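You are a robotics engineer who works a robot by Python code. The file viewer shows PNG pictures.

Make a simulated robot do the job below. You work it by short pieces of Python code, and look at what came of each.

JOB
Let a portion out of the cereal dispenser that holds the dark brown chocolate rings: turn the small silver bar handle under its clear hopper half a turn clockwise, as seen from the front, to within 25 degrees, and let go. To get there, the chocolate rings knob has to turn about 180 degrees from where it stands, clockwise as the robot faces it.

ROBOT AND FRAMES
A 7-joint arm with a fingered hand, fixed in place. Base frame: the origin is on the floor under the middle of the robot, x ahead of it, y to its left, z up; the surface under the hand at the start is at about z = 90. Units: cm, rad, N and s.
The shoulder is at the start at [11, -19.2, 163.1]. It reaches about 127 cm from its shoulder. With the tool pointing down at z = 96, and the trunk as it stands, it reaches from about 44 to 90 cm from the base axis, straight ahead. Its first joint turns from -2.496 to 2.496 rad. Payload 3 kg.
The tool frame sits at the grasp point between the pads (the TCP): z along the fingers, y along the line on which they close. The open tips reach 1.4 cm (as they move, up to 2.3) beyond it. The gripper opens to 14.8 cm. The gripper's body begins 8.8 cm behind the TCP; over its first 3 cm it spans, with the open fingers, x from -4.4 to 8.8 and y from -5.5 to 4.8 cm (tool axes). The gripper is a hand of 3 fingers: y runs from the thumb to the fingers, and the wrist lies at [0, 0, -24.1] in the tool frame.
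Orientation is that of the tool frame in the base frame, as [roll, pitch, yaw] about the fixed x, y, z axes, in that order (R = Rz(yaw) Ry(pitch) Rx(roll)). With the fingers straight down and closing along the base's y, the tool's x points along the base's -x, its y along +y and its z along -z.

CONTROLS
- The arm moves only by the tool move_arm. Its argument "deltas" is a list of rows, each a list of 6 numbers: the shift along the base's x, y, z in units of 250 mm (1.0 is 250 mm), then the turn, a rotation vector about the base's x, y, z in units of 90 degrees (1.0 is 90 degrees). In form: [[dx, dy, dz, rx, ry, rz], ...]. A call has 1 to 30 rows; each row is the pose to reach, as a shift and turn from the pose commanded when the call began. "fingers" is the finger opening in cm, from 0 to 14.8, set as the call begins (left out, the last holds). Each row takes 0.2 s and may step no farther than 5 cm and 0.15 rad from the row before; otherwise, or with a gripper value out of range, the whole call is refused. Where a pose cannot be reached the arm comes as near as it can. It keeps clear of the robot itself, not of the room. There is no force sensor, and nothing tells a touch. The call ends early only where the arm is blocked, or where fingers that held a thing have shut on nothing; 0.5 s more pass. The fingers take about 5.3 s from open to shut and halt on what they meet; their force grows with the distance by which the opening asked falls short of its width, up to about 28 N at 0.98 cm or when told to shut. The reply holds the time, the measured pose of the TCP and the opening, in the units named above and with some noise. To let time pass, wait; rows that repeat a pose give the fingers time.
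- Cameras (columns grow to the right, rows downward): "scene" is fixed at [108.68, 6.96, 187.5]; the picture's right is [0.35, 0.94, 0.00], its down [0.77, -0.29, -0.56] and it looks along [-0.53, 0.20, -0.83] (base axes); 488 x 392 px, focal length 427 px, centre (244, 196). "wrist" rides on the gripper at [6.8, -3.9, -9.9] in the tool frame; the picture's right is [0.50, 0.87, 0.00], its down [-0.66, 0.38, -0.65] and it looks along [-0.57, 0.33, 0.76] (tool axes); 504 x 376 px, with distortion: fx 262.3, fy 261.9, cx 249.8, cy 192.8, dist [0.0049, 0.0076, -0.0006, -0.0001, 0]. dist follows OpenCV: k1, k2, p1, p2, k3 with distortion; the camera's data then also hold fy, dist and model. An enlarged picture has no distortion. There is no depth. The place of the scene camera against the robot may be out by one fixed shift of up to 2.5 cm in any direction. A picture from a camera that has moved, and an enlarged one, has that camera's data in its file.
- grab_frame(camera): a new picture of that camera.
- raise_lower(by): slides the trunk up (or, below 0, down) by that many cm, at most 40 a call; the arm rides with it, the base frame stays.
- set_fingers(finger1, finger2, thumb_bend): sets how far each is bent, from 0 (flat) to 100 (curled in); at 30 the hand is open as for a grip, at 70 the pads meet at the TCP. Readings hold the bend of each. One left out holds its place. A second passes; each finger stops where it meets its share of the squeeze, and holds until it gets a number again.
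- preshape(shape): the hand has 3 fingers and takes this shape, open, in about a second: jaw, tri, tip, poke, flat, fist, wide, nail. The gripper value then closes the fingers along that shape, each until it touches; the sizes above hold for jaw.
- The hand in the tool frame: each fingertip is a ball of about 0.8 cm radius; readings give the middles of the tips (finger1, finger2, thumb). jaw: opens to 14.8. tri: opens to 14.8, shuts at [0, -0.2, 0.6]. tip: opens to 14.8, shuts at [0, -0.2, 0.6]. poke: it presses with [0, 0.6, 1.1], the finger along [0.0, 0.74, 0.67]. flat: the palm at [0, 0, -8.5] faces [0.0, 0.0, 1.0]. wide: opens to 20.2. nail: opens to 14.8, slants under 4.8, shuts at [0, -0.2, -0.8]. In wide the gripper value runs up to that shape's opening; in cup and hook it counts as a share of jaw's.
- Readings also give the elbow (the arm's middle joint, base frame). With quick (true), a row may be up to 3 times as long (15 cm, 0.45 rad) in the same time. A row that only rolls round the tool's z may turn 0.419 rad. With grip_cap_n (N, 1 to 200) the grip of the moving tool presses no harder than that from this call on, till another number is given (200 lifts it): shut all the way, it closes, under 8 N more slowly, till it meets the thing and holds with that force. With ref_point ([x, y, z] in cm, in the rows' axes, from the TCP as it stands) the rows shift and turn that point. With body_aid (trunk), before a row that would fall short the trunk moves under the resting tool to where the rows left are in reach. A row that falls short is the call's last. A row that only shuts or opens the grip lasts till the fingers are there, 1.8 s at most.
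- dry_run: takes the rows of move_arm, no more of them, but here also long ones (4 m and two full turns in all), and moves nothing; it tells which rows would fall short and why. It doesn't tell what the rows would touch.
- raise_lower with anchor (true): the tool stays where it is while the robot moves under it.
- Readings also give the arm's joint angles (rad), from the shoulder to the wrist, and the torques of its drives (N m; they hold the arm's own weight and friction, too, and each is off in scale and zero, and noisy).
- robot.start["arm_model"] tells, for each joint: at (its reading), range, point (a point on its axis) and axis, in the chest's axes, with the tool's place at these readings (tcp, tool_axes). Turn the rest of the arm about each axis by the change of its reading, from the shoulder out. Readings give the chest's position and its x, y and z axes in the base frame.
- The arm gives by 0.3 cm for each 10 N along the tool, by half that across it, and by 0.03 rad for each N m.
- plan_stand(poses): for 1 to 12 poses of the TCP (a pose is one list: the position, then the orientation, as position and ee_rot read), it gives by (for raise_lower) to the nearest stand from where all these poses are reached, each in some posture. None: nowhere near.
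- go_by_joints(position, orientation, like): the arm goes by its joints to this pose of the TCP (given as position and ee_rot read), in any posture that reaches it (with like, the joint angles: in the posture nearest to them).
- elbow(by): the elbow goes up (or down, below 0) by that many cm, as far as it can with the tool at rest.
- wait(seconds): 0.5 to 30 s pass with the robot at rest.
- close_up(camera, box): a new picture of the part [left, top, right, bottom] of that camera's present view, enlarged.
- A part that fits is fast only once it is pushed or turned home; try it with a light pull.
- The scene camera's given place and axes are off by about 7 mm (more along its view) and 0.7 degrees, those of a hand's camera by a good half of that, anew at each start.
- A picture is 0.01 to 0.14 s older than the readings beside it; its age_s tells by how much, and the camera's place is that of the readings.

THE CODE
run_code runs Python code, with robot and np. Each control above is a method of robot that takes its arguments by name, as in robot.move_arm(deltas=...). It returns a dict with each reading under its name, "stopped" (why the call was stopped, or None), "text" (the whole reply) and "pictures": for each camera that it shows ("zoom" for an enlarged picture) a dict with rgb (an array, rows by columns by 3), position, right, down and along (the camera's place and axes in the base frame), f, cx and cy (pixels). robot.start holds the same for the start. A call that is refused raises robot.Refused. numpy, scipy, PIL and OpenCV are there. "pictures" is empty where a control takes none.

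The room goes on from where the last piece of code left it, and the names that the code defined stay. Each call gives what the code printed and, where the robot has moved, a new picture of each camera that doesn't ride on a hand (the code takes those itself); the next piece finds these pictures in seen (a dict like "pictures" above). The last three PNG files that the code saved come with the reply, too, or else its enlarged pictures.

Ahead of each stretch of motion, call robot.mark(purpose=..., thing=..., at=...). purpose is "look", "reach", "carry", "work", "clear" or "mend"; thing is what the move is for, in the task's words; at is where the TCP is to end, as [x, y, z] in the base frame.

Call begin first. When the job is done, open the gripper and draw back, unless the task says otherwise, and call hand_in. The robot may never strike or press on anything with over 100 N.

Request:
begin()

```text
The code runs in /workdir/runs/start0.
time_s: 0.0
position: [45.5, 52.69, 132.97]
ee_rot: [3.14, 0.0, 3.141]
opening: 14.78
shape: jaw
bend: [30.0, 30.0, 30.0]
fingertips: [[7.13, 4.1, 0.62], [-7.13, 4.16, 0.57], [-0.05, -8.25, 0.57]]
joint angles: [-0.578, 0.621, -0.353, 0.051, 0.206, -0.663, -0.223]
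joint torques: [-0.77, 20.28, 1.3, 6.1, -0.11, 0.09, 0.01]
elbow: [39.53, 27.09, 159.44]
trunk travel left (down, up): [-74.9, 14.1]
chest position: [0.17, 0.16, 154.55]
chest axes: [[1.0, -0.0002, -0.0014], [0.0002, 1.0, -0.0007], [0.0014, 0.0007, 1.0]]
at 0 s; pictures: scene
```

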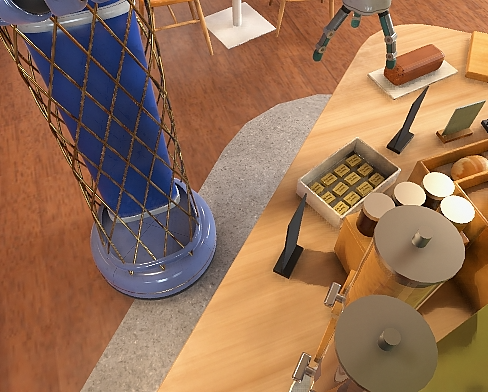

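```python
from PIL import Image
import json
s=robot.start
print({k:v for k,v in s.items() if k not in('pictures',)})
for c in ['scene','wrist']:
    r=robot.grab_frame(camera=c)
    p=r['pictures'][c]
    print({k:v for k,v in p.items() if k!='rgb'})
    Image.fromarray(p['rgb']).resize((p['rgb'].shape[1]*2,p['rgb'].shape[0]*2),Image.LANCZOS).save(c+'0.png')
r=robot.close_up(camera='scene',box=[270,230,450,392])
Image.fromarray(r['pictures']['zoom']['rgb']).save('z0.png')
print({k:v for k,v in r['pictures']['zoom'].items() if k!='rgb'})
```

```text
{'stopped': None, 'text': 'time_s: 0.0\nposition: [45.5, 52.69, 132.97]\nee_rot: [3.14, 0.0, 3.141]\nopening: 14.78\nshape: jaw\nbend: [30.0, 30.0, 30.0]\nfingertips: [[7.13, 4.1, 0.62], [-7.13, 4.16, 0.57], [-0.05, -8.25, 0.57]]\njoint angles: [-0.578, 0.621, -0.353, 0.051, 0.206, -0.663, -0.223]\njoint torques: [-0.77, 20.28, 1.3, 6.1, -0.11, 0.09, 0.01]\nelbow: [39.53, 27.09, 159.44]\ntrunk travel left (down, up): [-74.9, 14.1]\nchest position: [0.17, 0.16, 154.55]\nchest axes: [[1.0, -0.0002, -0.0014], [0.0002, 1.0, -0.0007], [0.0014, 0.0007, 1.0]]', 'time_s': 0.0, 'position': [45.5, 52.69, 132.97], 'ee_rot': [3.14, 0.0, 3.141], 'opening': 14.78, 'shape': 'jaw', 'bend': [30.0, 30.0, 30.0], 'fingertips': [[7.13, 4.1, 0.62], [-7.13, 4.16, 0.57], [-0.05, -8.25, 0.57]], 'joint angles': [-0.578, 0.621, -0.353, 0.051, 0.206, -0.663, -0.223], 'joint torques': [-0.77, 20.28, 1.3, 6.1, -0.11, 0.09, 0.01], 'elbow': [39.53, 27.09, 159.44], 'trunk travel left (down, up)': [-74.9, 14.1], 'chest position': [0.17, 0.16, 154.55], 'chest axes': [[1.0, -0.0002, -0.0014], [0.0002, 1.0, -0.0007], [0.0014, 0.0007, 1.0]], 'arm_model': {'at': [-0.57735, 0.62116, -0.35256, 0.05079, 0.20595, -0.66375, -0.22393], 'range': [[-2.46091, 2.46091], [-0.41888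, 0.64577], [-0.62832, 0.62832], [-0.29671, 0.64577], [-2.86234, 2.86234], [-0.68068, 0.68068], [-3.00197, 3.00197]], 'point': [[10.78, -19.31, 8.51], [20.99, -12.66, -9.01], [31.86, -2.31, -4.53], [39.4, 27.11, 4.78], [41.01, 34.19, 8.04], [45.21, 52.53, 2.64], [45.22, 52.53, -3.36]], 'axis': [[0.0014, 0.0007, -1.0], [1.6372, -2.5139, 0.0005], [0.4865, 0.3165, -1.9139], [3.7414, -1.1978, 0.753], [0.2024, 0.8896, 0.4094], [2.9247, -0.6678, 0.0052], [0.002, 0.0009, -1.0]], 'slides': [False, False, False, False, False, False, False], 'tcp': [45.26, 52.55, -21.42], 'tool_axes': [[-1.0, 0.0005, -0.002], [0.0005, 1.0, 0.0009], [0.002, 0.0009, -1.0]]}}
{'position': array([108.68,   6.96, 187.5 ]), 'right': array([0.3537, 0.9353, 0.    ]), 'down': array([ 0.7724, -0.2921, -0.564 ]), 'along': array([-0.5276,  0.1995, -0.8258]), 'f': 426.6, 'cx': 244.0, 'cy': 196.0, 'age_s': 0.081}
{'position': array([ 38.84,  48.81, 142.82]), 'right': array([-4.995e-01,  8.663e-01, -2.000e-04]), 'down': array([0.6553, 0.378 , 0.654 ]), 'along': array([ 0.5666,  0.3265, -0.7565]), 'f': 262.3, 'cx': 249.8, 'cy': 192.8, 'fy': 261.9, 'dist': array([ 0.0049,  0.0076, -0.0006, -0.0001,  0.    ]), 'model': 'radial', 'age_s': 0.022}
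{'position': array([108.68,   6.96, 187.5 ]), 'right': array([0.3537, 0.9353, 0.    ]), 'down': array([ 0.7724, -0.2921, -0.564 ]), 'along': array([-0.5276,  0.1995, -0.8258]), 'f': 1032.3, 'cx': -36.7, 'cy': -82.3, 'age_s': 0.081}
at 0 s; pictures: scene0.png, wrist0.png, z0.png
```

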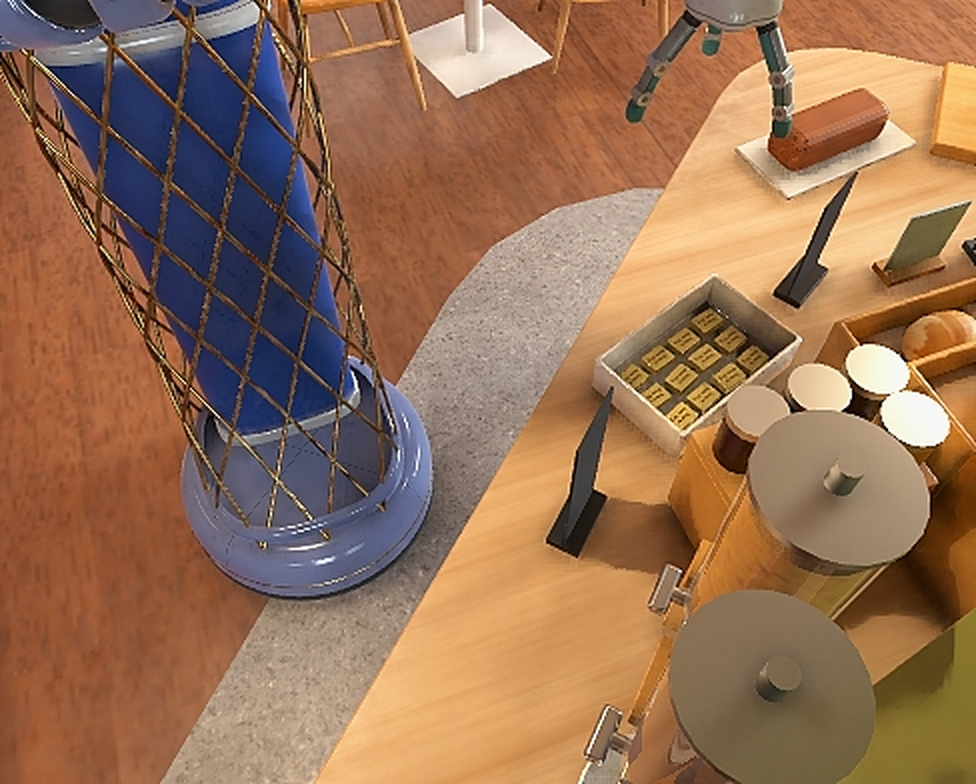

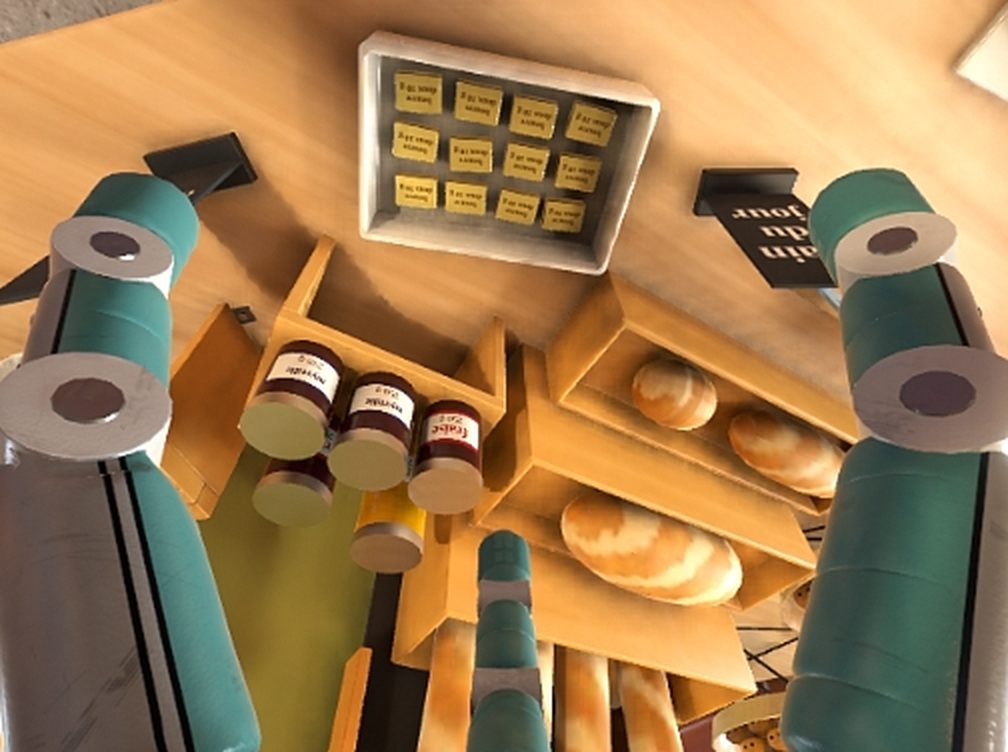

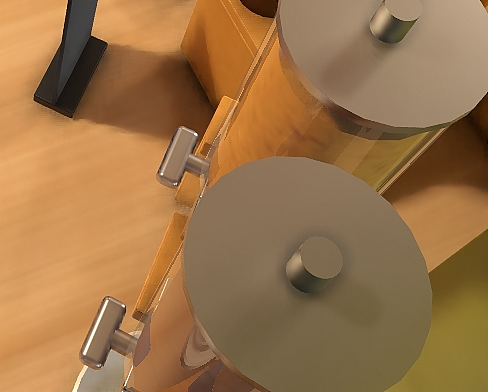

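```python
def cu(cam,box,name,scale=2):
    r=robot.close_up(camera=cam,box=box)
    p=r['pictures']['zoom']
    im=Image.fromarray(p['rgb']); im=im.resize((im.width*scale,im.height*scale),Image.LANCZOS); im.save(name)
    print(name,p['rgb'].shape,{k:v for k,v in p.items() if k in('f','cx','cy')})
    return p
zA=cu('scene',[280,330,357,392],'zA.png')
zB=cu('scene',[305,262,382,324],'zB.png')
zC=cu('scene',[330,200,488,392],'zC.png')
```

```text
zA.png (392, 488, 3) {'f': 2697.2, 'cx': -227.0, 'cy': -847.2}
zB.png (392, 488, 3) {'f': 2697.2, 'cx': -385.1, 'cy': -417.3}
zC.png (392, 488, 3) {'f': 871.0, 'cx': -10.2, 'cy': -8.2}
at 0 s; pictures: zA.png, zB.png, zC.png
```

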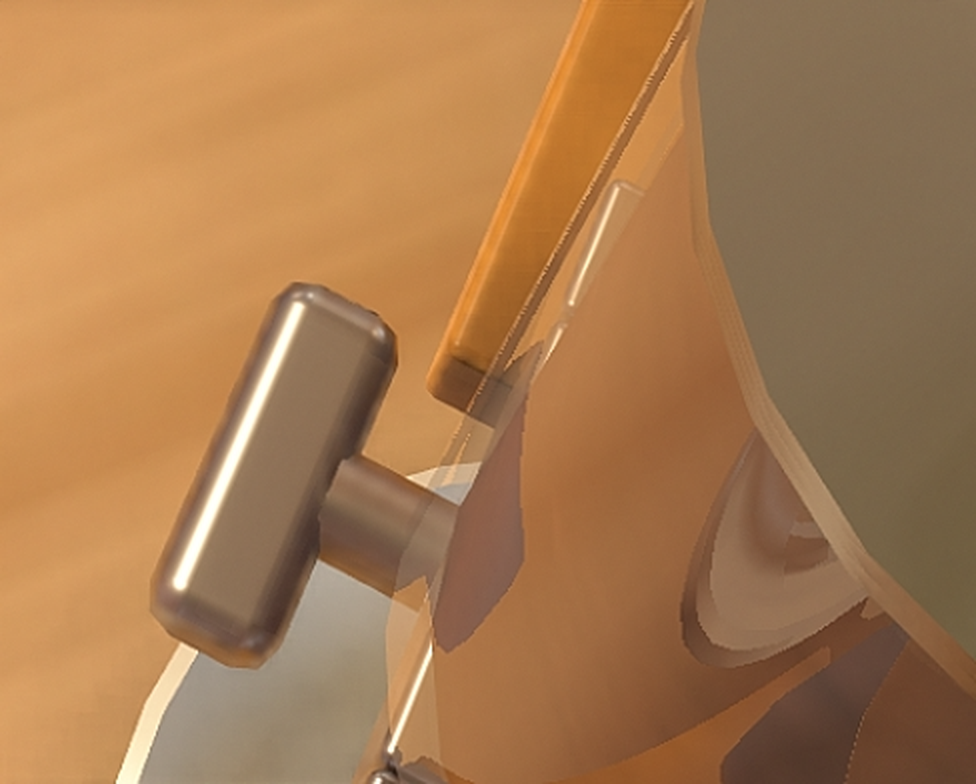

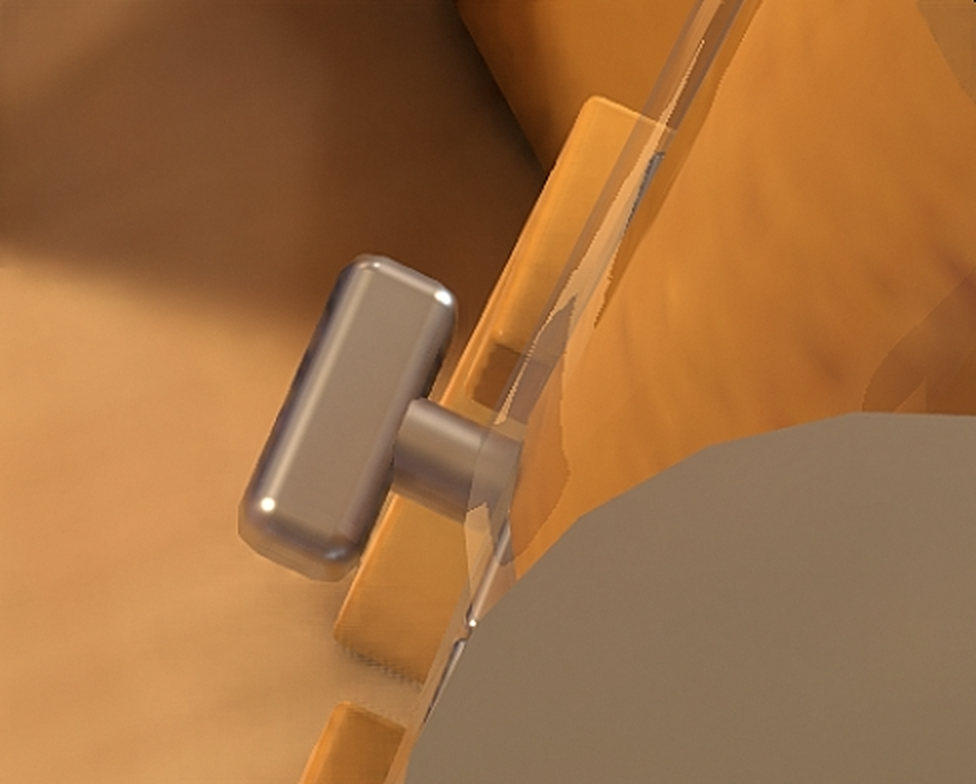

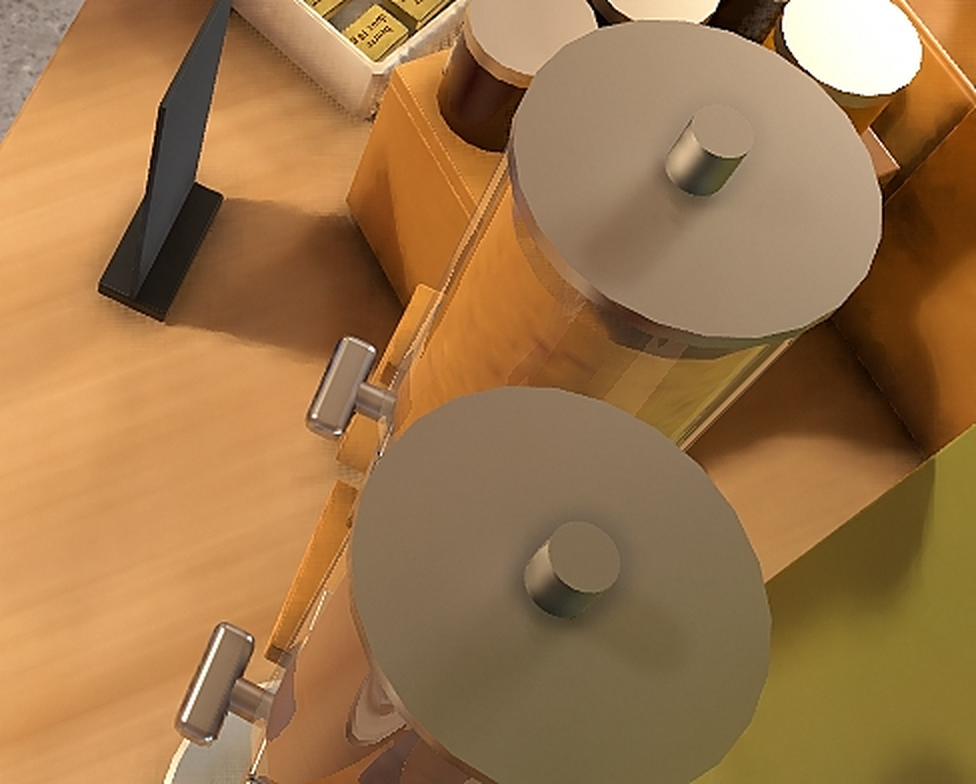

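```python
import cv2
from scipy.spatial.transform import Rotation as Rot
sc=robot.grab_frame(camera='scene')['pictures']['scene']
w0=robot.grab_frame(camera='wrist')['pictures']['wrist']
def ray(p,u,v):
    if 'dist' in p and p.get('dist') is not None:
        K=np.array([[p['f'],0,p['cx']],[0,p.get('fy',p['f']),p['cy']],[0,0,1]])
        x,y=cv2.undistortPoints(np.array([[[u,v]]],float),K,np.array(p['dist'],float))[0,0]
    else:
        x=(u-p['cx'])/p['f'];y=(v-p['cy'])/p['f']
    d=np.array(p['right'])*x+np.array(p['down'])*y+np.array(p['along'])
    return np.array(p['position'],float),d/np.linalg.norm(d)
def atz(p,u,v,z):
    o,d=ray(p,u,v);return o+d*(z-o[2])/d[2]
def proj(p,X):
    d=np.array(X,float)-p['position'];z=d@p['along']
    return np.array([p['cx']+p['f']*(d@p['right'])/z,p['cy']+p.get('fy',p['f'])*(d@p['down'])/z])
def tri(rs):
    A=np.zeros((3,3));b=np.zeros(3)
    for o,d in rs:
        M=np.eye(3)-np.outer(d,d);A+=M;b+=M@o
    X=np.linalg.solve(A,b)
    return X,[float(np.linalg.norm(np.cross(X-o,d))) for o,d in rs]
np.set_printoptions(precision=2,suppress=True)
for z in [105,110,115,120,125]:
    print(z,'A',atz(zA,273/2,475/2,z),atz(zA,340/2,300/2,z),atz(zA,207/2,650/2,z),'B',atz(zB,348/2,418/2,z),atz(zB,408/2,270/2,z),atz(zB,290/2,566/2,z))
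print('sign',atz(sc,283,275,90),atz(sc,297,248,90))
print('edge',atz(sc,160,390,90),atz(sc,260,215,90),atz(sc,330,95,90))
print('sign top', tri([ray(sc,306,194),ray(w0,0,145)]))
for z in [140,145,150]:
    print(z,atz(sc,387,347,z),atz(sc,419,243,z))
print('tub',tri([ray(sc,357,138),ray(w0,328,45)]), tri([ray(sc,298,181),ray(w0,185,17)]))
print('sign2 base',tri([ray(sc,797/2,306/2),ray(w0,697/2,215/2)]))
```

```text
105 A [ 95.41  23.27 105.  ] [ 93.53  25.24 105.  ] [ 97.23  21.38 105.  ] B [ 84.97  35.03 105.  ] [ 83.07  37.11 105.  ] [ 86.83  33.05 105.  ]
110 A [ 96.21  22.28 110.  ] [ 94.45  24.13 110.  ] [ 97.93  20.5  110.  ] B [ 86.41  33.33 110.  ] [ 84.62  35.28 110.  ] [ 88.15  31.47 110.  ]
115 A [ 97.02  21.29 115.  ] [ 95.36  23.02 115.  ] [ 98.62  19.63 115.  ] B [ 87.85  31.63 115.  ] [ 86.18  33.45 115.  ] [ 89.48  29.89 115.  ]
120 A [ 97.82  20.3  120.  ] [ 96.28  21.92 120.  ] [ 99.32  18.76 120.  ] B [ 89.28  29.93 120.  ] [ 87.73  31.63 120.  ] [ 90.8   28.31 120.  ]
125 A [ 98.63  19.31 125.  ] [ 97.2   20.81 125.  ] [100.01  17.88 125.  ] B [ 90.72  28.23 125.  ] [ 89.28  29.8  125.  ] [ 92.12  26.73 125.  ]
sign [71.76 31.16 90.  ] [66.23 37.49 90.  ]
edge [86.52 -3.63 90.  ] [53.69 32.35 90.  ] [18.66 71.35 90.  ]
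sign top (array([ 66.77,  34.08, 117.28]), [1.8849858559357007, 1.8849858559356945])
140 [102.4   25.93 140.  ] [ 92.77  36.44 140.  ]
145 [103.06  23.94 145.  ] [ 94.44  33.33 145.  ]
150 [103.72  21.94 150.  ] [ 96.12  30.23 150.  ]
tub (array([41.49, 66.09, 94.37]), [1.3028224295158746, 1.3028224295158715]) (array([49.48, 43.98, 94.69]), [0.9008411753758335, 0.9008411753758403])
sign2 base (array([48.09, 78.39, 89.81]), [0.5723011360136622, 0.5723011360136347])
at 0 s; pictures: none, as the robot has not moved
```

```python
pB=atz(zB,593/2,96/2,90);pA=atz(zB,341/2,702/2,90)
print(pB,pA,np.linalg.norm(pA-pB),np.degrees(np.arctan2(*(pA-pB)[[1,0]]))+90)
for z in range(100,130,2):
    a=atz(zA,273/2,475/2,z);b=atz(zB,348/2,418/2,z)
    t=(pA-pB)/np.linalg.norm(pA-pB)
    print(z,a,round(np.linalg.norm(a-b),2),round((a-pA)@t,2),round((b-pB)@t,2),np.degrees(np.arctan2(*(a-b)[[1,0]]))+90)
am=s['arm_model']
q0=np.array(am['at']);AX=np.array(am['axis']);PT=np.array(am['point']);RG=np.array(am['range'])
chest=np.array(s['chest position']);CA=np.array(s['chest axes']).T
def fk(q,ch=None):
    ch=chest if ch is None else ch
    R=np.eye(3);t=np.zeros(3);pts=[]
    for i in range(7):
        pts.append(CA@(R@PT[i]+t)+ch)
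        Ri=Rot.from_rotvec(AX[i]*(q[i]-q0[i])).as_matrix()
        t=t+R@(PT[i]-Ri@PT[i]);R=R@Ri
    return CA@(R@np.array(am['tcp'])+t)+ch, CA@R@np.array(am['tool_axes']).T, np.array(pts)
print(fk(q0)); print(np.linalg.norm(AX,axis=1))
```

```text
[76.47 47.67 90.  ] [85.48 37.5  90.  ] 13.593585369145853 41.52639997914481
100 [ 94.61  24.26 100.  ] 16.68 15.96 12.88 41.581396341693825
102 [ 94.93  23.86 102.  ] 16.3 16.47 13.77 41.58139634169381
104 [ 95.25  23.47 104.  ] 15.92 16.98 14.66 41.58139634169378
106 [ 95.57  23.07 106.  ] 15.54 17.49 15.55 41.58139634169377
108 [ 95.89  22.68 108.  ] 15.15 18.0 16.44 41.5813963416938
110 [ 96.21  22.28 110.  ] 14.77 18.51 17.33 41.58139634169377
112 [ 96.54  21.88 112.  ] 14.39 19.02 18.22 41.58139634169377
114 [ 96.86  21.49 114.  ] 14.01 19.53 19.11 41.58139634169378
116 [ 97.18  21.09 116.  ] 13.63 20.04 20.0 41.581396341693804
118 [ 97.5  20.7 118. ] 13.25 20.55 20.89 41.58139634169378
120 [ 97.82  20.3  120.  ] 12.87 21.05 21.78 41.58139634169382
122 [ 98.14  19.91 122.  ] 12.49 21.56 22.67 41.581396341693804
124 [ 98.47  19.51 124.  ] 12.1 22.07 23.56 41.581396341693775
126 [ 98.79  19.12 126.  ] 11.72 22.58 24.45 41.5813963416938
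128 [ 99.11  18.72 128.  ] 11.34 23.09 25.34 41.58139634169377
(array([ 45.41,  52.69, 133.03]), array([[-1.,  0.,  0.],
       [ 0.,  1.,  0.],
       [-0.,  0., -1.]]), array([[ 10.96, -19.15, 163.06],
       [ 21.14, -12.51, 145.52],
       [ 32.02,  -2.16, 149.98],
       [ 39.58,  27.27, 159.26],
       [ 41.2 ,  34.35, 162.51],
       [ 45.39,  52.68, 157.09],
       [ 45.4 ,  52.68, 151.09]]))
[1. 3. 2. 4. 1. 3. 1.]
at 0 s; pictures: none, as the robot has not moved
```

```python
pB=atz(zB,334/2,640/2,90);pA=atz(zA,427/2,390/2,90)
t=(pA-pB)/np.linalg.norm(pA-pB);n=np.array([-t[1],t[0],0])
print(pB,pA,np.linalg.norm(pA-pB),np.degrees(np.arctan2(n[1],n[0])))
for z in range(108,130,2):
    a=atz(zA,273/2,475/2,z);b=atz(zB,348/2,418/2,z)
    print(z,a,round(np.linalg.norm(a-b),2),round((a-pA)@t,2),round((b-pB)@t,2),round((a-pA)@n,2))
az=np.radians(41.6);N=np.array([np.cos(az),np.sin(az),0]);UP=np.array([0,0,1.]);L=np.cross(UP,N)
R0=np.column_stack([L,UP,N])
def Rroll(deg): return Rot.from_rotvec(N*np.radians(deg)).as_matrix()@R0
from scipy.optimize import least_squares
def ik(P,R,qs,ch=None):
    g=np.linalg.norm(AX,axis=1)
    def f(q):
        p,r,_=fk(q,ch)
        return np.r_[(p-P),30*Rot.from_matrix(r@R.T).as_rotvec(),0.05*g*(q-qs)]
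    o=least_squares(f,np.clip(qs,RG[:,0]+1e-4,RG[:,1]-1e-4),bounds=(RG[:,0],RG[:,1]))
    return o.x,np.linalg.norm(o.fun[:6])
K=np.array([97.2,21.1,116])
Ps=np.array(s['position']);Rs=Rot.from_euler('xyz',s['ee_rot']).as_matrix()
for roll in [0,-180]:
    q=q0.copy();Pg=K-20*N;Rg=Rroll(roll)
    rv=Rot.from_matrix(Rg@Rs.T).as_rotvec();print('rot',np.degrees(np.linalg.norm(rv)))
    for u in np.linspace(0,1,21)[1:]:
        q,e=ik(Ps+(Pg-Ps)*u,Rot.from_rotvec(rv*u).as_matrix()@Rs,q)
    print(roll,'pre',q,e,fk(q)[2][3])
    for u in np.linspace(0,1,11)[1:]:
        q,e=ik(Pg+20*N*u,Rg,q)
    print(roll,'grasp',q,e,fk(q)[2][3])
    d=robot.dry_run(deltas=[list(np.r_[(Pg-Ps)/25,rv/(np.pi/2)]),list(np.r_[(K-Ps)/25,rv/(np.pi/2)])]+[list(np.r_[(K-Ps)/25,Rot.from_matrix(Rroll(roll+a)@Rs.T).as_rotvec()/(np.pi/2)]) for a in (45,90,135,180,195)])
    print(d['text'])
```

```text
[84.4  37.91 90.  ] [92.67 29.32 90.  ] 11.926063241141867 43.920602747504326
108 [ 95.89  22.68 108.  ] 15.15 7.02 3.81 -2.29
110 [ 96.21  22.28 110.  ] 14.77 7.53 4.7 -2.33
112 [ 96.54  21.88 112.  ] 14.39 8.04 5.59 -2.37
114 [ 96.86  21.49 114.  ] 14.01 8.55 6.47 -2.42
116 [ 97.18  21.09 116.  ] 13.63 9.05 7.36 -2.46
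118 [ 97.5  20.7 118. ] 13.25 9.56 8.25 -2.5
120 [ 97.82  20.3  120.  ] 12.87 10.07 9.14 -2.54
122 [ 98.14  19.91 122.  ] 12.49 10.58 10.03 -2.59
124 [ 98.47  19.51 124.  ] 12.1 11.09 10.92 -2.63
126 [ 98.79  19.12 126.  ] 11.72 11.59 11.81 -2.67
128 [ 99.11  18.72 128.  ] 11.34 12.1 12.7 -2.71
rot 99.58380126890209
0 pre [ 1.29  0.01 -0.54 -0.08  1.23 -0.16 -2.96] 5.2990827368222944e-05 [ 44.77 -25.6  115.36]
0 grasp [ 0.24  0.27 -0.27  0.04  2.08 -0.2  -2.59] 6.435555658147137e-05 [ 58.89 -11.23 118.03]
would fall short: row 1, 2, 3, 4, 5, 6, 7 (row 1: joint 3, 6 at its end (1 is at the shoulder); short by 52.7 cm and 1.518 rad; another posture of the arm reaches the last pose; with body_aid the robot looks for a place from which the rows are in reach)
fingertips at the last pose, as now bent (base frame): [[101.5, 17.1, 110.3], [92.4, 27.4, 114.0], [99.0, 19.9, 124.0]]
rot 146.35143871897458
-180 pre [ 0.55  0.36 -0.63 -0.3  -2.86 -0.46 -0.52] 14.527727638016245 [ 58.49  -9.8  135.93]
-180 grasp [ 0.35  0.4  -0.55 -0.24 -2.86 -0.36 -0.45] 8.32460043922302 [ 59.92  -4.14 137.37]
would fall short: row 1, 2, 3, 4, 5, 6, 7 (row 1: joint 3, 6 at its end (1 is at the shoulder); short by 48.8 cm and 2.077 rad; another posture of the arm reaches the last pose; with body_aid the robot looks for a place from which the rows are in reach)
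fingertips at the last pose, as now bent (base frame): [[93.8, 25.8, 121.9], [102.9, 15.5, 118.2], [96.2, 23.0, 108.2]]
at 0 s; pictures: scene
```

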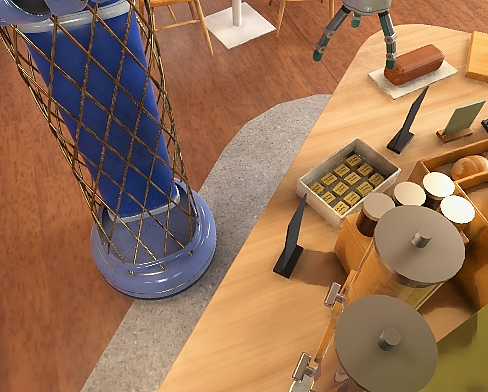

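```python
print({k:v for k,v in d.items() if k!='pictures'})
def eul(R): return list(Rot.from_matrix(R).as_euler('xyz'))
print(robot.plan_stand(poses=[list(K-20*N)+eul(Rroll(0)),list(K)+eul(Rroll(0)),list(K)+eul(Rroll(90)),list(K)+eul(Rroll(180))])['text'])
rng=np.random.default_rng(0)
for dz in [0,-15,-30]:
  ch=chest+[0,0,dz]
  for nm,P in [('pre',K-20*N+[0,0,4]),('grasp',K)]:
    sols=[]
    for i in range(60):
        q,e=ik(P,Rroll(0),rng.uniform(RG[:,0],RG[:,1]),ch)
        if e<0.05:
            m=np.min((np.minimum(q-RG[:,0],RG[:,1]-q)*np.linalg.norm(AX,axis=1))[:6])
            sols.append((m,q,fk(q,ch)[2][3]))
    sols.sort(key=lambda a:a[1][0])
    print(dz,nm,len(sols))
    for m,q,el in sols[::max(1,len(sols)//8)]: print('  ',round(m,2),q,el)
```

```text
{'stopped': None, 'text': 'would fall short: row 1, 2, 3, 4, 5, 6, 7 (row 1: joint 3, 6 at its end (1 is at the shoulder); short by 48.8 cm and 2.077 rad; another posture of the arm reaches the last pose; with body_aid the robot looks for a place from which the rows are in reach)\nfingertips at the last pose, as now bent (base frame): [[93.8, 25.8, 121.9], [102.9, 15.5, 118.2], [96.2, 23.0, 108.2]]', 'would fall short': 'row 1, 2, 3, 4, 5, 6, 7 (row 1: joint 3, 6 at its end (1 is at the shoulder); short by 48.8 cm and 2.077 rad; another posture of the arm reaches the last pose; with body_aid the robot looks for a place from which the rows are in reach)', 'fingertips at the last pose, as now bent (base frame)': [[93.8, 25.8, 121.9], [102.9, 15.5, 118.2], [96.2, 23.0, 108.2]]}
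solution.py:74: UserWarning: Gimbal lock detected. Setting third angle to zero since it is not possible to uniquely determine all angles.
by: -10.0
0 pre 41
   0.19 [-1.06  0.43  0.53 -0.15 -0.79  0.37  0.74] [ 53.39   5.74 139.34]
   0.07 [-0.69  0.09  0.6   0.27  2.53 -0.16 -1.4 ] [ 44.89 -25.75 120.05]
   0.83 [-0.56  0.13  0.19  0.35 -2.04  0.11  2.43] [ 42.77 -10.07 105.17]
   0.57 [-0.3   0.15 -0.03  0.37 -2.29  0.18  2.32] [ 43.46  -4.36 104.56]
   0.38 [ 0.    0.15  0.01  0.55  0.81 -0.4  -0.33] [ 45.65 -17.41 104.1 ]
   0.0 [ 0.42  0.05 -0.63  0.27 -2.77  0.23  1.53] [ 40.83   3.49 120.89]
   0.13 [ 1.34 -0.01 -0.56 -0.12  1.46 -0.12  3.  ] [ 44.54 -24.99 116.47]
   0.0 [ 1.66 -0.17 -0.63 -0.27 -2.81 -0.13  0.68] [ 43.54 -23.97 122.32]
   0.09 [ 2.37 -0.35 -0.14 -0.12  1.77  0.07  1.51] [ 38.11  -8.73 121.05]
0 grasp 40
   0.36 [-0.8   0.3   0.4  -0.04  2.5  -0.35 -2.25] [ 55.47  -2.08 124.3 ]
   0.9 [-0.72  0.3   0.18  0.14 -1.16  0.1   1.37] [ 53.38   7.13 119.71]
   0.59 [-0.36  0.45 -0.03 -0.09 -0.55  0.21  0.44] [ 64.29   5.5  137.49]
   0.58 [-0.19  0.45 -0.14 -0.09 -0.47  0.2   0.34] [ 65.18   3.07 137.99]
   1.14 [-0.11  0.27 -0.03  0.26  1.14 -0.22 -1.1 ] [ 57.65  -9.61 114.31]
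   1.11 [-0.05  0.26 -0.07  0.26  1.09 -0.22 -1.11] [ 57.54  -9.43 114.25]
   0.88 [ 0.13  0.26 -0.19  0.2   1.25 -0.2  -1.5 ] [ 58.26 -10.56 115.84]
   0.32 [ 0.2   0.27 -0.47  0.11 -1.6   0.04  1.02] [ 54.68   0.78 124.02]
-15 pre 31
   0.0 [-2.46 -0.4   0.39 -0.18 -2.24 -0.29 -0.99] [ 40.75 -18.4  114.81]
   0.0 [-1.08  0.65  0.63 -0.22 -1.23  0.29  0.55] [ 51.59  -1.35 141.86]
   0.0 [-0.81  0.64  0.47 -0.3  -1.01  0.33  0.31] [ 57.2   -3.65 144.79]
   0.0 [-0.51  0.22  0.63  0.56  0.94 -0.3   0.63] [ 50.01 -28.57 111.95]
   0.13 [-0.17  0.25  0.26  0.61  0.87 -0.46  0.34] [ 56.12 -24.37 101.15]
   0.11 [-0.02  0.24  0.04  0.62  0.75 -0.53  0.08] [ 56.21 -17.82  97.06]
   0.0 [ 0.06  0.22 -0.38  0.38 -2.86  0.31  2.37] [ 49.64   3.03 101.39]
   0.15 [ 0.14  0.21 -0.24  0.61  0.54 -0.58 -0.34] [52.59 -7.54 96.59]
   0.18 [ 0.2   0.19 -0.35  0.6   0.42 -0.6  -0.54] [50.25 -3.29 98.44]
   0.18 [ 1.68 -0.27 -0.54 -0.15  1.33  0.05  2.48] [ 42.22 -14.59 107.42]
   0.0 [ 2.46 -0.39 -0.12 -0.14  1.11  0.1   2.14] [ 40.1   -8.56 109.94]
-15 grasp 39
   0.52 [-0.97  0.42  0.37  0.03 -1.17  0.16  1.35] [ 54.33  11.74 120.74]
   0.2 [-0.86  0.33  0.53  0.1   2.01 -0.27 -1.48] [ 55.39  -5.67 115.26]
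   0.25 [-0.8   0.32  0.5   0.15  1.86 -0.25 -1.27] [ 56.19  -7.16 114.08]
   0.36 [-0.7   0.32  0.45  0.24  1.48 -0.24 -0.8 ] [ 57.43  -8.86 112.15]
   0.29 [-0.52  0.55  0.09 -0.15 -0.67  0.22  0.55] [ 63.06   7.42 136.47]
   0.26 [-0.29  0.56 -0.08 -0.17 -0.48  0.21  0.41] [ 64.66   4.96 137.75]
   0.26 [-0.2   0.56 -0.15 -0.17 -0.41  0.2   0.38] [ 64.81   3.91 137.82]
   0.22 [ 0.42  0.27 -0.52  0.28  0.28 -0.28 -0.85] [ 56.43  -6.43 110.31]
   0.15 [ 0.54  0.33 -0.55 -0.07  2.7  -0.17  3.  ] [ 59.64 -12.25 116.03]
   0.15 [ 0.54  0.33 -0.55 -0.07  2.7  -0.17  3.  ] [ 59.64 -12.25 116.04]
-30 pre 23
   0.0 [-0.92  0.23  0.63  0.31 -1.78  0.19  2.87] [ 51.   -11.62  97.7 ]
   0.11 [-0.13  0.38  0.24  0.62  1.01 -0.56  0.53] [ 64.68 -24.05  99.23]
   0.0 [-0.06  0.35 -0.23  0.4  -2.86  0.4   2.81] [61.14  0.53 95.5 ]
   0.0 [-0.06  0.35 -0.23  0.4  -2.86  0.4   2.81] [61.14  0.53 95.5 ]
   0.0 [-0.06  0.35 -0.23  0.4  -2.86  0.4   2.81] [61.14  0.53 95.5 ]
   0.06 [ 0.07  0.35 -0.13  0.62  0.63 -0.66  0.13] [ 64.62 -12.21  94.16]
   0.0 [ 0.12  0.33 -0.25  0.62  0.46 -0.68 -0.07] [62.47 -7.42 93.91]
   0.0 [ 0.12  0.33 -0.25  0.62  0.46 -0.68 -0.07] [62.47 -7.42 93.91]
   0.0 [ 0.24  0.29 -0.57  0.6  -0.06 -0.68 -0.65] [53.14  3.09 99.15]
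   0.0 [ 0.24  0.29 -0.57  0.6  -0.06 -0.68 -0.65] [53.13  3.09 99.16]
   0.0 [ 1.58 -0.39 -0.63 -0.12  1.1   0.14  2.48] [ 43.9   -9.2  103.58]
   0.0 [ 1.76 -0.42 -0.53 -0.13  1.02  0.14  2.46] [ 43.85  -8.55 103.61]
-30 grasp 37
   0.46 [-1.01  0.48  0.4   0.03 -1.58  0.17  1.68] [ 54.19  12.41 113.53]
   0.06 [-0.93  0.42  0.6   0.16  1.48 -0.31 -0.94] [ 55.6   -4.23 109.71]
   0.11 [-0.84  0.61  0.53 -0.22  1.92 -0.33 -2.52] [ 57.17  -5.   125.8 ]
   0.36 [-0.68  0.38  0.45  0.33  1.05 -0.34 -0.25] [ 60.05  -7.55 103.48]
   0.68 [-0.5   0.38  0.29  0.4   0.82 -0.39 -0.08] [62.9  -7.58 99.96]
   0.81 [-0.42  0.38  0.22  0.42  0.74 -0.41 -0.07] [63.71 -7.1  98.83]
   0.25 [-0.27  0.37 -0.11  0.22 -2.62  0.17  2.57] [61.03  5.04 97.17]
   0.55 [ 0.12  0.35 -0.35  0.41  0.2  -0.44 -0.38] [61.12 -1.49 98.3 ]
   0.26 [ 0.53  0.51 -0.5   0.01  1.48 -0.09 -1.52] [ 64.45 -16.47 116.3 ]
   0.0 [ 0.58  0.55 -0.63  0.08  0.17 -0.12 -0.08] [ 60.1  -12.28 120.04]
at 0 s; pictures: scene
```

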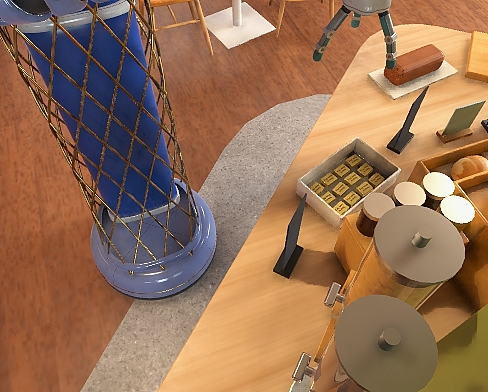

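```python
zS=cu('scene',[255,185,335,285],'zS.png')
P1=K-21*N+3*L+np.array([0,0,4.])
qt,e=ik(P1,Rroll(0),np.array([0.05,0.17,-0.1,0.5,0.7,-0.4,-0.6]));print(P1,qt,e)
for u in np.linspace(0,1,11):
    p,r,pts=fk(q0+(qt-q0)*u)
    print(round(u,1),p,'z',r[:,2],'y',r[:,1],'wrist',pts[5],'elbow',pts[3],'N',round(p@N,1))
def rows_from(poses,P,R):
    return [list(map(float,np.r_[(p-P)/25,Rot.from_matrix(r@R.T).as_rotvec()/(np.pi/2)])) for p,r in poses]
us=np.linspace(0,1,25)[1:]
poses=[fk(q0+(qt-q0)*u)[:2] for u in us]
rows=rows_from(poses,Ps,Rs)
print(robot.dry_run(deltas=rows)['text'])
print(robot.dry_run(deltas=rows+rows_from([(K,Rroll(a)) for a in (0,45,90,135,180,200)],Ps,Rs))['text'])
```

```text
zS.png (392, 488, 3) {'f': 1672.3, 'cx': 44.1, 'cy': 43.1}
[ 79.5   9.4 120. ] [ 0.08  0.12 -0.12  0.57  0.72 -0.44 -0.5 ] 6.61869909604137e-05
0.0 [ 45.41  52.69 133.03] z [ 0.  0. -1.] y [0. 1. 0.] wrist [ 45.39  52.68 157.09] elbow [ 39.58  27.27 159.26] N 68.9
0.1 [ 50.6   55.5  130.73] z [-0.08  0.2  -0.98] y [0.05 0.98 0.2 ] wrist [ 52.59  50.68 154.22] elbow [ 45.37  25.54 153.65] N 74.7
0.2 [ 56.68  56.63 128.95] z [-0.12  0.4  -0.91] y [0.12 0.92 0.38] wrist [ 59.49  47.07 150.85] elbow [ 50.22  22.82 147.58] N 80.0
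0.3 [ 63.33  55.78 127.45] z [-0.09  0.58 -0.81] y [0.21 0.81 0.55] wrist [ 65.6   41.95 147.01] elbow [ 53.95  19.25 141.21] N 84.4
0.4 [ 70.01  52.83 126.03] z [-0.02  0.72 -0.7 ] y [0.28 0.67 0.69] wrist [ 70.47  35.54 142.76] elbow [ 56.39  15.02 134.71] N 87.4
0.5 [ 76.08  47.83 124.59] z [ 0.1   0.82 -0.57] y [0.32 0.51 0.79] wrist [ 73.71  28.2  138.29] elbow [ 57.43  10.34 128.26] N 88.7
0.6 [ 80.88  41.12 123.14] z [ 0.24  0.86 -0.44] y [0.33 0.36 0.87] wrist [ 75.05  20.35 133.8 ] elbow [ 57.03   5.46 122.06] N 87.8
0.7 [ 83.84  33.22 121.77] z [ 0.39  0.86 -0.32] y [0.29 0.22 0.93] wrist [ 74.38  12.5  129.51] elbow [ 55.19   0.62 116.27] N 84.8
0.8 [ 84.63  24.82 120.67] z [ 0.54  0.82 -0.21] y [0.22 0.1  0.97] wrist [ 71.75   5.12 125.66] elbow [ 52.    -3.93 111.08] N 79.8
0.9 [ 83.14  16.65 120.02] z [ 0.66  0.75 -0.1 ] y [0.12 0.03 0.99] wrist [ 67.36  -1.36 122.43] elbow [ 47.59  -7.99 106.62] N 73.2
1.0 [ 79.5   9.4 120. ] z [0.75 0.66 0.  ] y [-0. -0.  1.] wrist [ 61.51  -6.57 120.  ] elbow [ 42.16 -11.35 103.05] N 65.7
every row is in reach
fingertips at the last pose, as now bent (base frame): [[75.2, 15.1, 124.2], [84.7, 4.4, 124.2], [79.9, 9.7, 111.9]]
would fall short: row 28, 29, 30 (row 28: joint 5 at its end (1 is at the shoulder); short by 0.1 cm and 0.297 rad; another posture of the arm reaches the last pose; with body_aid the robot looks for a place from which the rows are in reach)
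fingertips at the last pose, as now bent (base frame): [[101.1, 17.5, 109.8], [92.3, 27.5, 114.7], [99.5, 19.3, 123.8]]
at 0 s; pictures: scene, zS.png
```

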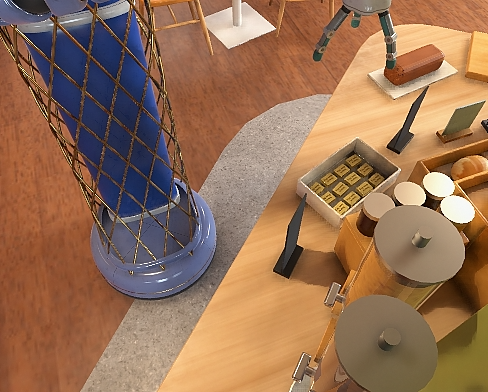

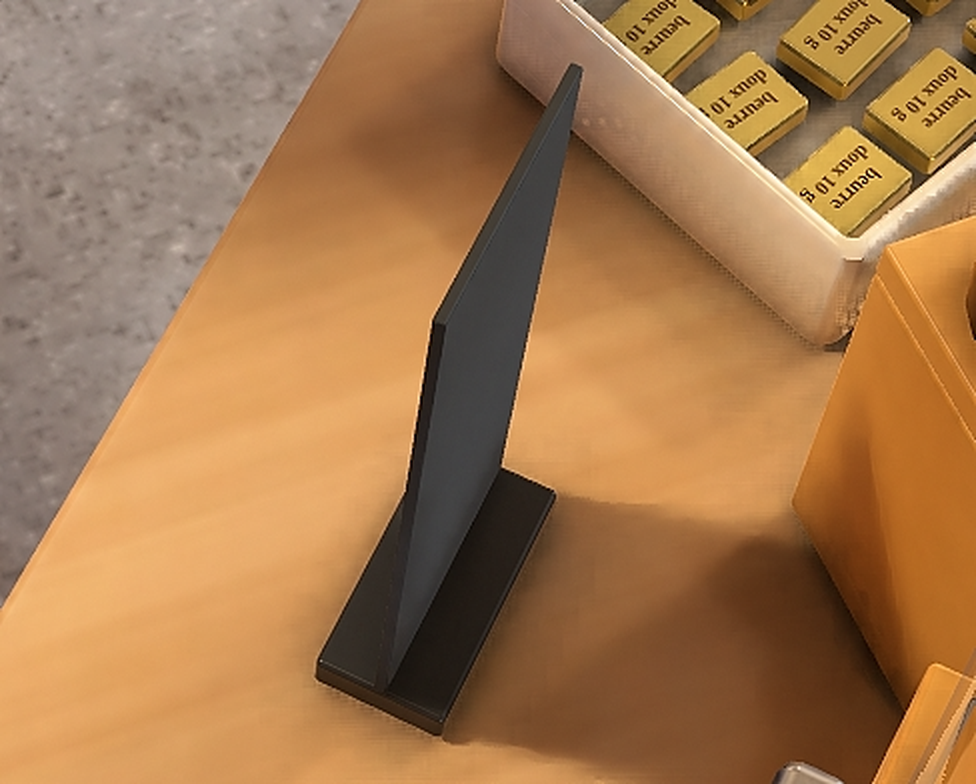

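```python
b1=atz(zS,388/2,688/2,91);b2=atz(zS,500/2,468/2,91)
for z in (102,105,108,111):
    t1=atz(zS,444/2,324/2,z);t2=atz(zS,582/2,68/2,z);print(z,t1,t2,np.linalg.norm(t1-t2),np.linalg.norm(b1-b2),(t1-b1)@(b2-b1)/np.linalg.norm(b1-b2))
def path(P1,bulge,lift,pw,roll=0,n=16):
    rv=Rot.from_matrix(Rroll(roll)@Rs.T).as_rotvec()
    out=[]
    for u in np.linspace(0,1,n+1)[1:]:
        p=Ps+(P1-Ps)*u+4*u*(1-u)*(bulge*N+lift*UP)
        out.append((p,Rot.from_rotvec(rv*(1-(1-u)**pw)).as_matrix()@Rs))
    return out
for bulge in (0,5,9):
  for pw in (0.6,1,2):
    ps=path(P1,bulge,3,pw)
    tail=[(K-10*N,Rroll(0))]+[(K,Rroll(a)) for a in range(0,201,20)]
    print(bulge,pw,robot.dry_run(deltas=rows_from(ps+tail,Ps,Rs))['text'].split('\n')[0])
```

```text
102 [ 65.72  34.43 102.  ] [ 58.84  42.21 102.  ] 10.383169196247426 8.676963803844387 6.448231263043574
105 [ 67.23  33.47 105.  ] [ 60.59  40.97 105.  ] 10.018847470063308 8.676963803844387 4.725845822154457
108 [ 68.74  32.5  108.  ] [ 62.34  39.73 108.  ] 9.654525743879168 8.676963803844387 3.0034603812653637
111 [ 70.24  31.54 111.  ] [ 64.09  38.5  111.  ] 9.290204017695052 8.676963803844387 1.2810749403762494
0 0.6 would fall short: row 3, 4, 5, 6, 7, 8, 9, 10, 11, 12, 13, 14, 15, 16, 17, 18, 19, 20, 21, 22, 23, 25 (row 3: joint 3, 6 at its end (1 is at the shoulder); short by 0.4 cm and 0.017 rad; another posture of the arm reaches the last pose; with body_aid the robot looks for a place from which the rows are in reach)
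0 1 would fall short: row 3, 4, 5, 6, 7, 8, 9, 10, 11, 12, 13, 14, 15, 16, 17, 18, 19, 20, 21, 22, 23, 24, 25 (row 3: joint 3, 6 at its end (1 is at the shoulder); short by 3.1 cm and 0.105 rad; another posture of the arm reaches the last pose; with body_aid the robot looks for a place from which the rows are in reach)
0 2 would fall short: row 2, 3, 4, 5, 6, 7, 8, 9, 10, 11, 12, 13, 14, 15, 16, 17, 18, 19, 20, 21, 22, 23, 24, 25 (row 2: joint 3, 6 at its end (1 is at the shoulder); short by 2.4 cm and 0.14 rad; another posture of the arm reaches the last pose; with body_aid the robot looks for a place from which the rows are in reach)
5 0.6 would fall short: row 5, 6, 7, 8, 9, 10, 11, 12, 13, 14, 15, 16, 17, 18, 19, 20, 25 (row 5: joint 3, 6 at its end (1 is at the shoulder); short by 2.1 cm and 0.052 rad; another posture of the arm reaches the last pose; with body_aid the robot looks for a place from which the rows are in reach)
5 1 would fall short: row 4, 5, 6, 7, 8, 9, 10, 11, 12, 13, 14, 15, 16, 17, 18, 19, 25 (row 4: joint 3, 6 at its end (1 is at the shoulder); short by 3.4 cm and 0.105 rad; another posture of the arm reaches the last pose; with body_aid the robot looks for a place from which the rows are in reach)
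5 2 would fall short: row 2, 3, 4, 5, 6, 7, 8, 9, 10, 11, 12, 13, 14, 15, 16, 17, 18, 19, 20, 21, 25 (row 2: joint 3, 6 at its end (1 is at the shoulder); short by 1.2 cm and 0.07 rad; another posture of the arm reaches the last pose; with body_aid the robot looks for a place from which the rows are in reach)
9 0.6 would fall short: row 25 (row 25: the arm can't take that pose from this posture; short by 0.1 cm and 4.939 rad; another posture of the arm reaches the last pose; with body_aid the robot looks for a place from which the rows are in reach)
9 1 would fall short: row 25 (row 25: the arm can't take that pose from this posture; short by 0.1 cm and 4.957 rad; another posture of the arm reaches the last pose; with body_aid the robot looks for a place from which the rows are in reach)
9 2 would fall short: row 25 (row 25: the arm can't take that pose from this posture; short by 0.1 cm and 4.939 rad; another posture of the arm reaches the last pose; with body_aid the robot looks for a place from which the rows are in reach)
at 0 s; pictures: scene
```

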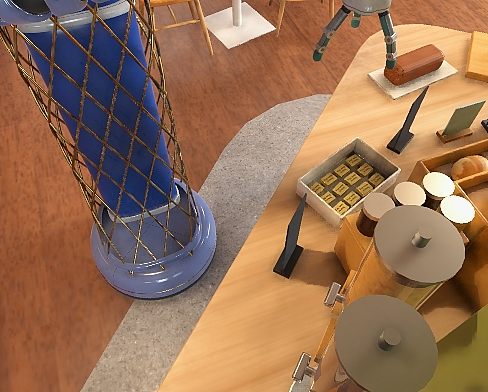

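```python
def rows_from(poses,P,R):
    out=[];prev=np.zeros(3)
    for p,r in poses:
        rv=Rot.from_matrix(r@R.T).as_rotvec();a=np.linalg.norm(rv)
        if a>1e-6:
            alt=rv*(1-2*np.pi/a)
            if np.linalg.norm(alt-prev)<np.linalg.norm(rv-prev): rv=alt
        prev=rv
        out.append(list(map(float,np.r_[(p-P)/25,rv/(np.pi/2)])))
    return out
tips=np.array(s['fingertips'])
def nlz(X): X=np.array(X);return np.array([X@N,X@L,X[2]])
print('A',nlz(K),'B',nlz(atz(zB,174,209,116)),'sign top',nlz([71.2,30.9,113]),nlz([65.2,37.7,113]))
for bulge,lift in ((7,3),(9,3),(8,0),(9,5),(10,3)):
  for pw in (1,1.4):
    ps=path(P1,bulge,lift,pw,n=18)
    tail=[(K-10*N,Rroll(0))]+[(K,Rroll(a)) for a in range(0,201,20)]
    print(bulge,lift,pw,robot.dry_run(deltas=rows_from(ps+tail,Ps,Rs))['text'].split('\n')[0])
for p,r in path(P1,9,3,1,n=18):
    print(nlz(p),[nlz(p+r@t_).round(0) for t_ in tips],nlz(p+r@np.array([8.8,-5.5,-9.9])).round(0))
```

```text
A [ 86.69 -48.76 116.  ] B [ 86.68 -35.12 116.  ] sign top [ 73.76 -24.16 113.  ] [ 73.79 -15.1  113.  ]
7 3 1 every row is in reach
7 3 1.4 would fall short: row 4 (row 4: joint 3, 6 at its end (1 is at the shoulder); short by 3.0 cm and 0.122 rad; another posture of the arm reaches the last pose; with body_aid the robot looks for a place from which the rows are in reach)
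9 3 1 every row is in reach
9 3 1.4 every row is in reach
8 0 1 every row is in reach
8 0 1.4 every row is in reach
9 5 1 every row is in reach
9 5 1.4 every row is in reach
10 3 1 every row is in reach
10 3 1.4 every row is in reach
[ 70.71   6.14 132.88] [array([ 68.,  14., 132.]), array([ 79.,   4., 133.]), array([ 65.,   0., 132.])] [ 60.   8. 142.]
[ 72.19   3.09 132.71] [array([ 70.,  11., 132.]), array([ 80.,   1., 133.]), array([ 67.,  -3., 131.])] [ 61.   5. 141.]
[ 73.46   0.03 132.47] [array([ 72.,   8., 132.]), array([ 81.,  -3., 134.]), array([ 68.,  -5., 130.])] [ 61.   2. 140.]
[ 74.49  -3.02 132.16] [array([ 73.,   5., 132.]), array([ 82.,  -6., 134.]), array([ 69.,  -8., 129.])] [ 62.  -1. 139.]
[ 75.31  -6.07 131.77] [array([ 74.,   2., 132.]), array([ 83.,  -9., 134.]), array([ 70., -11., 128.])] [ 62.  -4. 137.]
[ 75.9   -9.12 131.31] [array([ 75.,  -1., 132.]), array([ 83., -13., 134.]), array([ 71., -14., 127.])] [ 63.  -6. 136.]
[ 76.27 -12.18 130.78] [array([ 76.,  -4., 131.]), array([ 83., -16., 134.]), array([ 71., -16., 126.])] [ 63.  -9. 134.]
[ 76.42 -15.23 130.17] [array([ 76.,  -7., 131.]), array([ 83., -20., 134.]), array([ 72., -19., 125.])] [ 63. -12. 133.]
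[ 76.35 -18.28 129.49] [array([ 76., -10., 131.]), array([ 82., -23., 133.]), array([ 72., -22., 123.])] [ 63. -14. 131.]
[ 76.06 -21.33 128.73] [array([ 76., -13., 130.]), array([ 81., -26., 133.]), array([ 72., -24., 122.])] [ 62. -17. 129.]
[ 75.54 -24.39 127.9 ] [array([ 76., -16., 130.]), array([ 80., -30., 132.]), array([ 72., -27., 121.])] [ 62. -19. 128.]
[ 74.8  -27.44 126.99] [array([ 75., -19., 129.]), array([ 79., -33., 131.]), array([ 72., -30., 120.])] [ 62. -22. 126.]
[ 73.84 -30.49 126.01] [array([ 74., -23., 128.]), array([ 77., -36., 131.]), array([ 71., -32., 118.])] [ 61. -25. 124.]
[ 72.65 -33.54 124.96] [array([ 73., -26., 128.]), array([ 76., -40., 130.]), array([ 71., -35., 117.])] [ 60. -27. 122.]
[ 71.25 -36.6  123.83] [array([ 72., -29., 127.]), array([ 74., -43., 128.]), array([ 70., -38., 116.])] [ 59. -30. 120.]
[ 69.62 -39.65 122.63] [array([ 70., -32., 126.]), array([ 71., -46., 127.]), array([ 69., -40., 114.])] [ 58. -32. 118.]
[ 67.77 -42.7  121.35] [array([ 68., -35., 125.]), array([ 69., -50., 126.]), array([ 68., -43., 113.])] [ 57. -34. 116.]
[ 65.69 -45.76 120.  ] [array([ 66., -39., 124.]), array([ 66., -53., 124.]), array([ 66., -46., 112.])] [ 56. -37. 114.]
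at 0 s; pictures: scene
```

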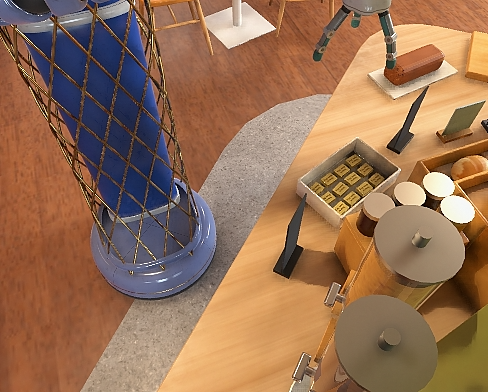

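```python
def ease(n): 
    u=np.linspace(0,1,n+1)[1:];return 0.3*u+0.7*(3*u**2-2*u**3)
rv=Rot.from_matrix(Rroll(0)@Rs.T).as_rotvec()
ps=[(Ps+(P1-Ps)*u+4*u*(1-u)*(9*N+4*UP),Rot.from_rotvec(rv*u).as_matrix()@Rs) for u in ease(20)]
rows=rows_from(ps,Ps,Rs)
st=np.diff(np.vstack([np.zeros(6),rows]),axis=0);print(np.linalg.norm(st[:,:3],axis=1).max()*25,np.linalg.norm(st[:,3:],axis=1).max()*np.pi/2)
tx=robot.dry_run(deltas=rows_from(ps+[(K-10*N,Rroll(0))]+[(K,Rroll(a)) for a in range(0,201,40)],Ps,Rs))['text'];print(tx)
if tx.startswith('every row'):
    robot.mark(purpose='reach',thing='silver bar handle of the chocolate rings dispenser',at=[float(v) for v in P1])
    r1=robot.move_arm(deltas=rows);print(r1['text'])
    w1=robot.grab_frame(camera='wrist')['pictures']['wrist']
    Image.fromarray(w1['rgb']).resize((1008,752),Image.LANCZOS).save('w1.png')
```

```text
3.8601597210366663 0.11701524051868469
every row is in reach
fingertips at the last pose, as now bent (base frame): [[101.1, 17.5, 109.8], [92.3, 27.5, 114.7], [99.5, 19.3, 123.8]]
time_s: 6.4
position: [79.55, 9.32, 119.98]
ee_rot: [1.578, 0.0, 2.296]
opening: 14.78
shape: jaw
bend: [30.0, 30.0, 30.0]
fingertips: [[7.13, 4.1, 0.62], [-7.13, 4.16, 0.57], [-0.05, -8.25, 0.57]]
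joint angles: [0.143, 0.016, -0.501, 0.496, 0.415, -0.414, -1.29]
joint torques: [-1.09, 12.72, -8.67, 4.72, 1.89, 0.19, -0.01]
elbow: [34.02, -1.59, 113.94]
joints allow a turn about the tool's z of: [4.363, -4.014]
trunk travel left (down, up): [-74.9, 14.1]
chest position: [0.18, -0.14, 154.67]
chest axes: [[1.0, 0.0, -0.0011], [0.0, 1.0, 0.0007], [0.0011, -0.0007, 1.0]]
at 6 s; pictures: scene, w1.png
```

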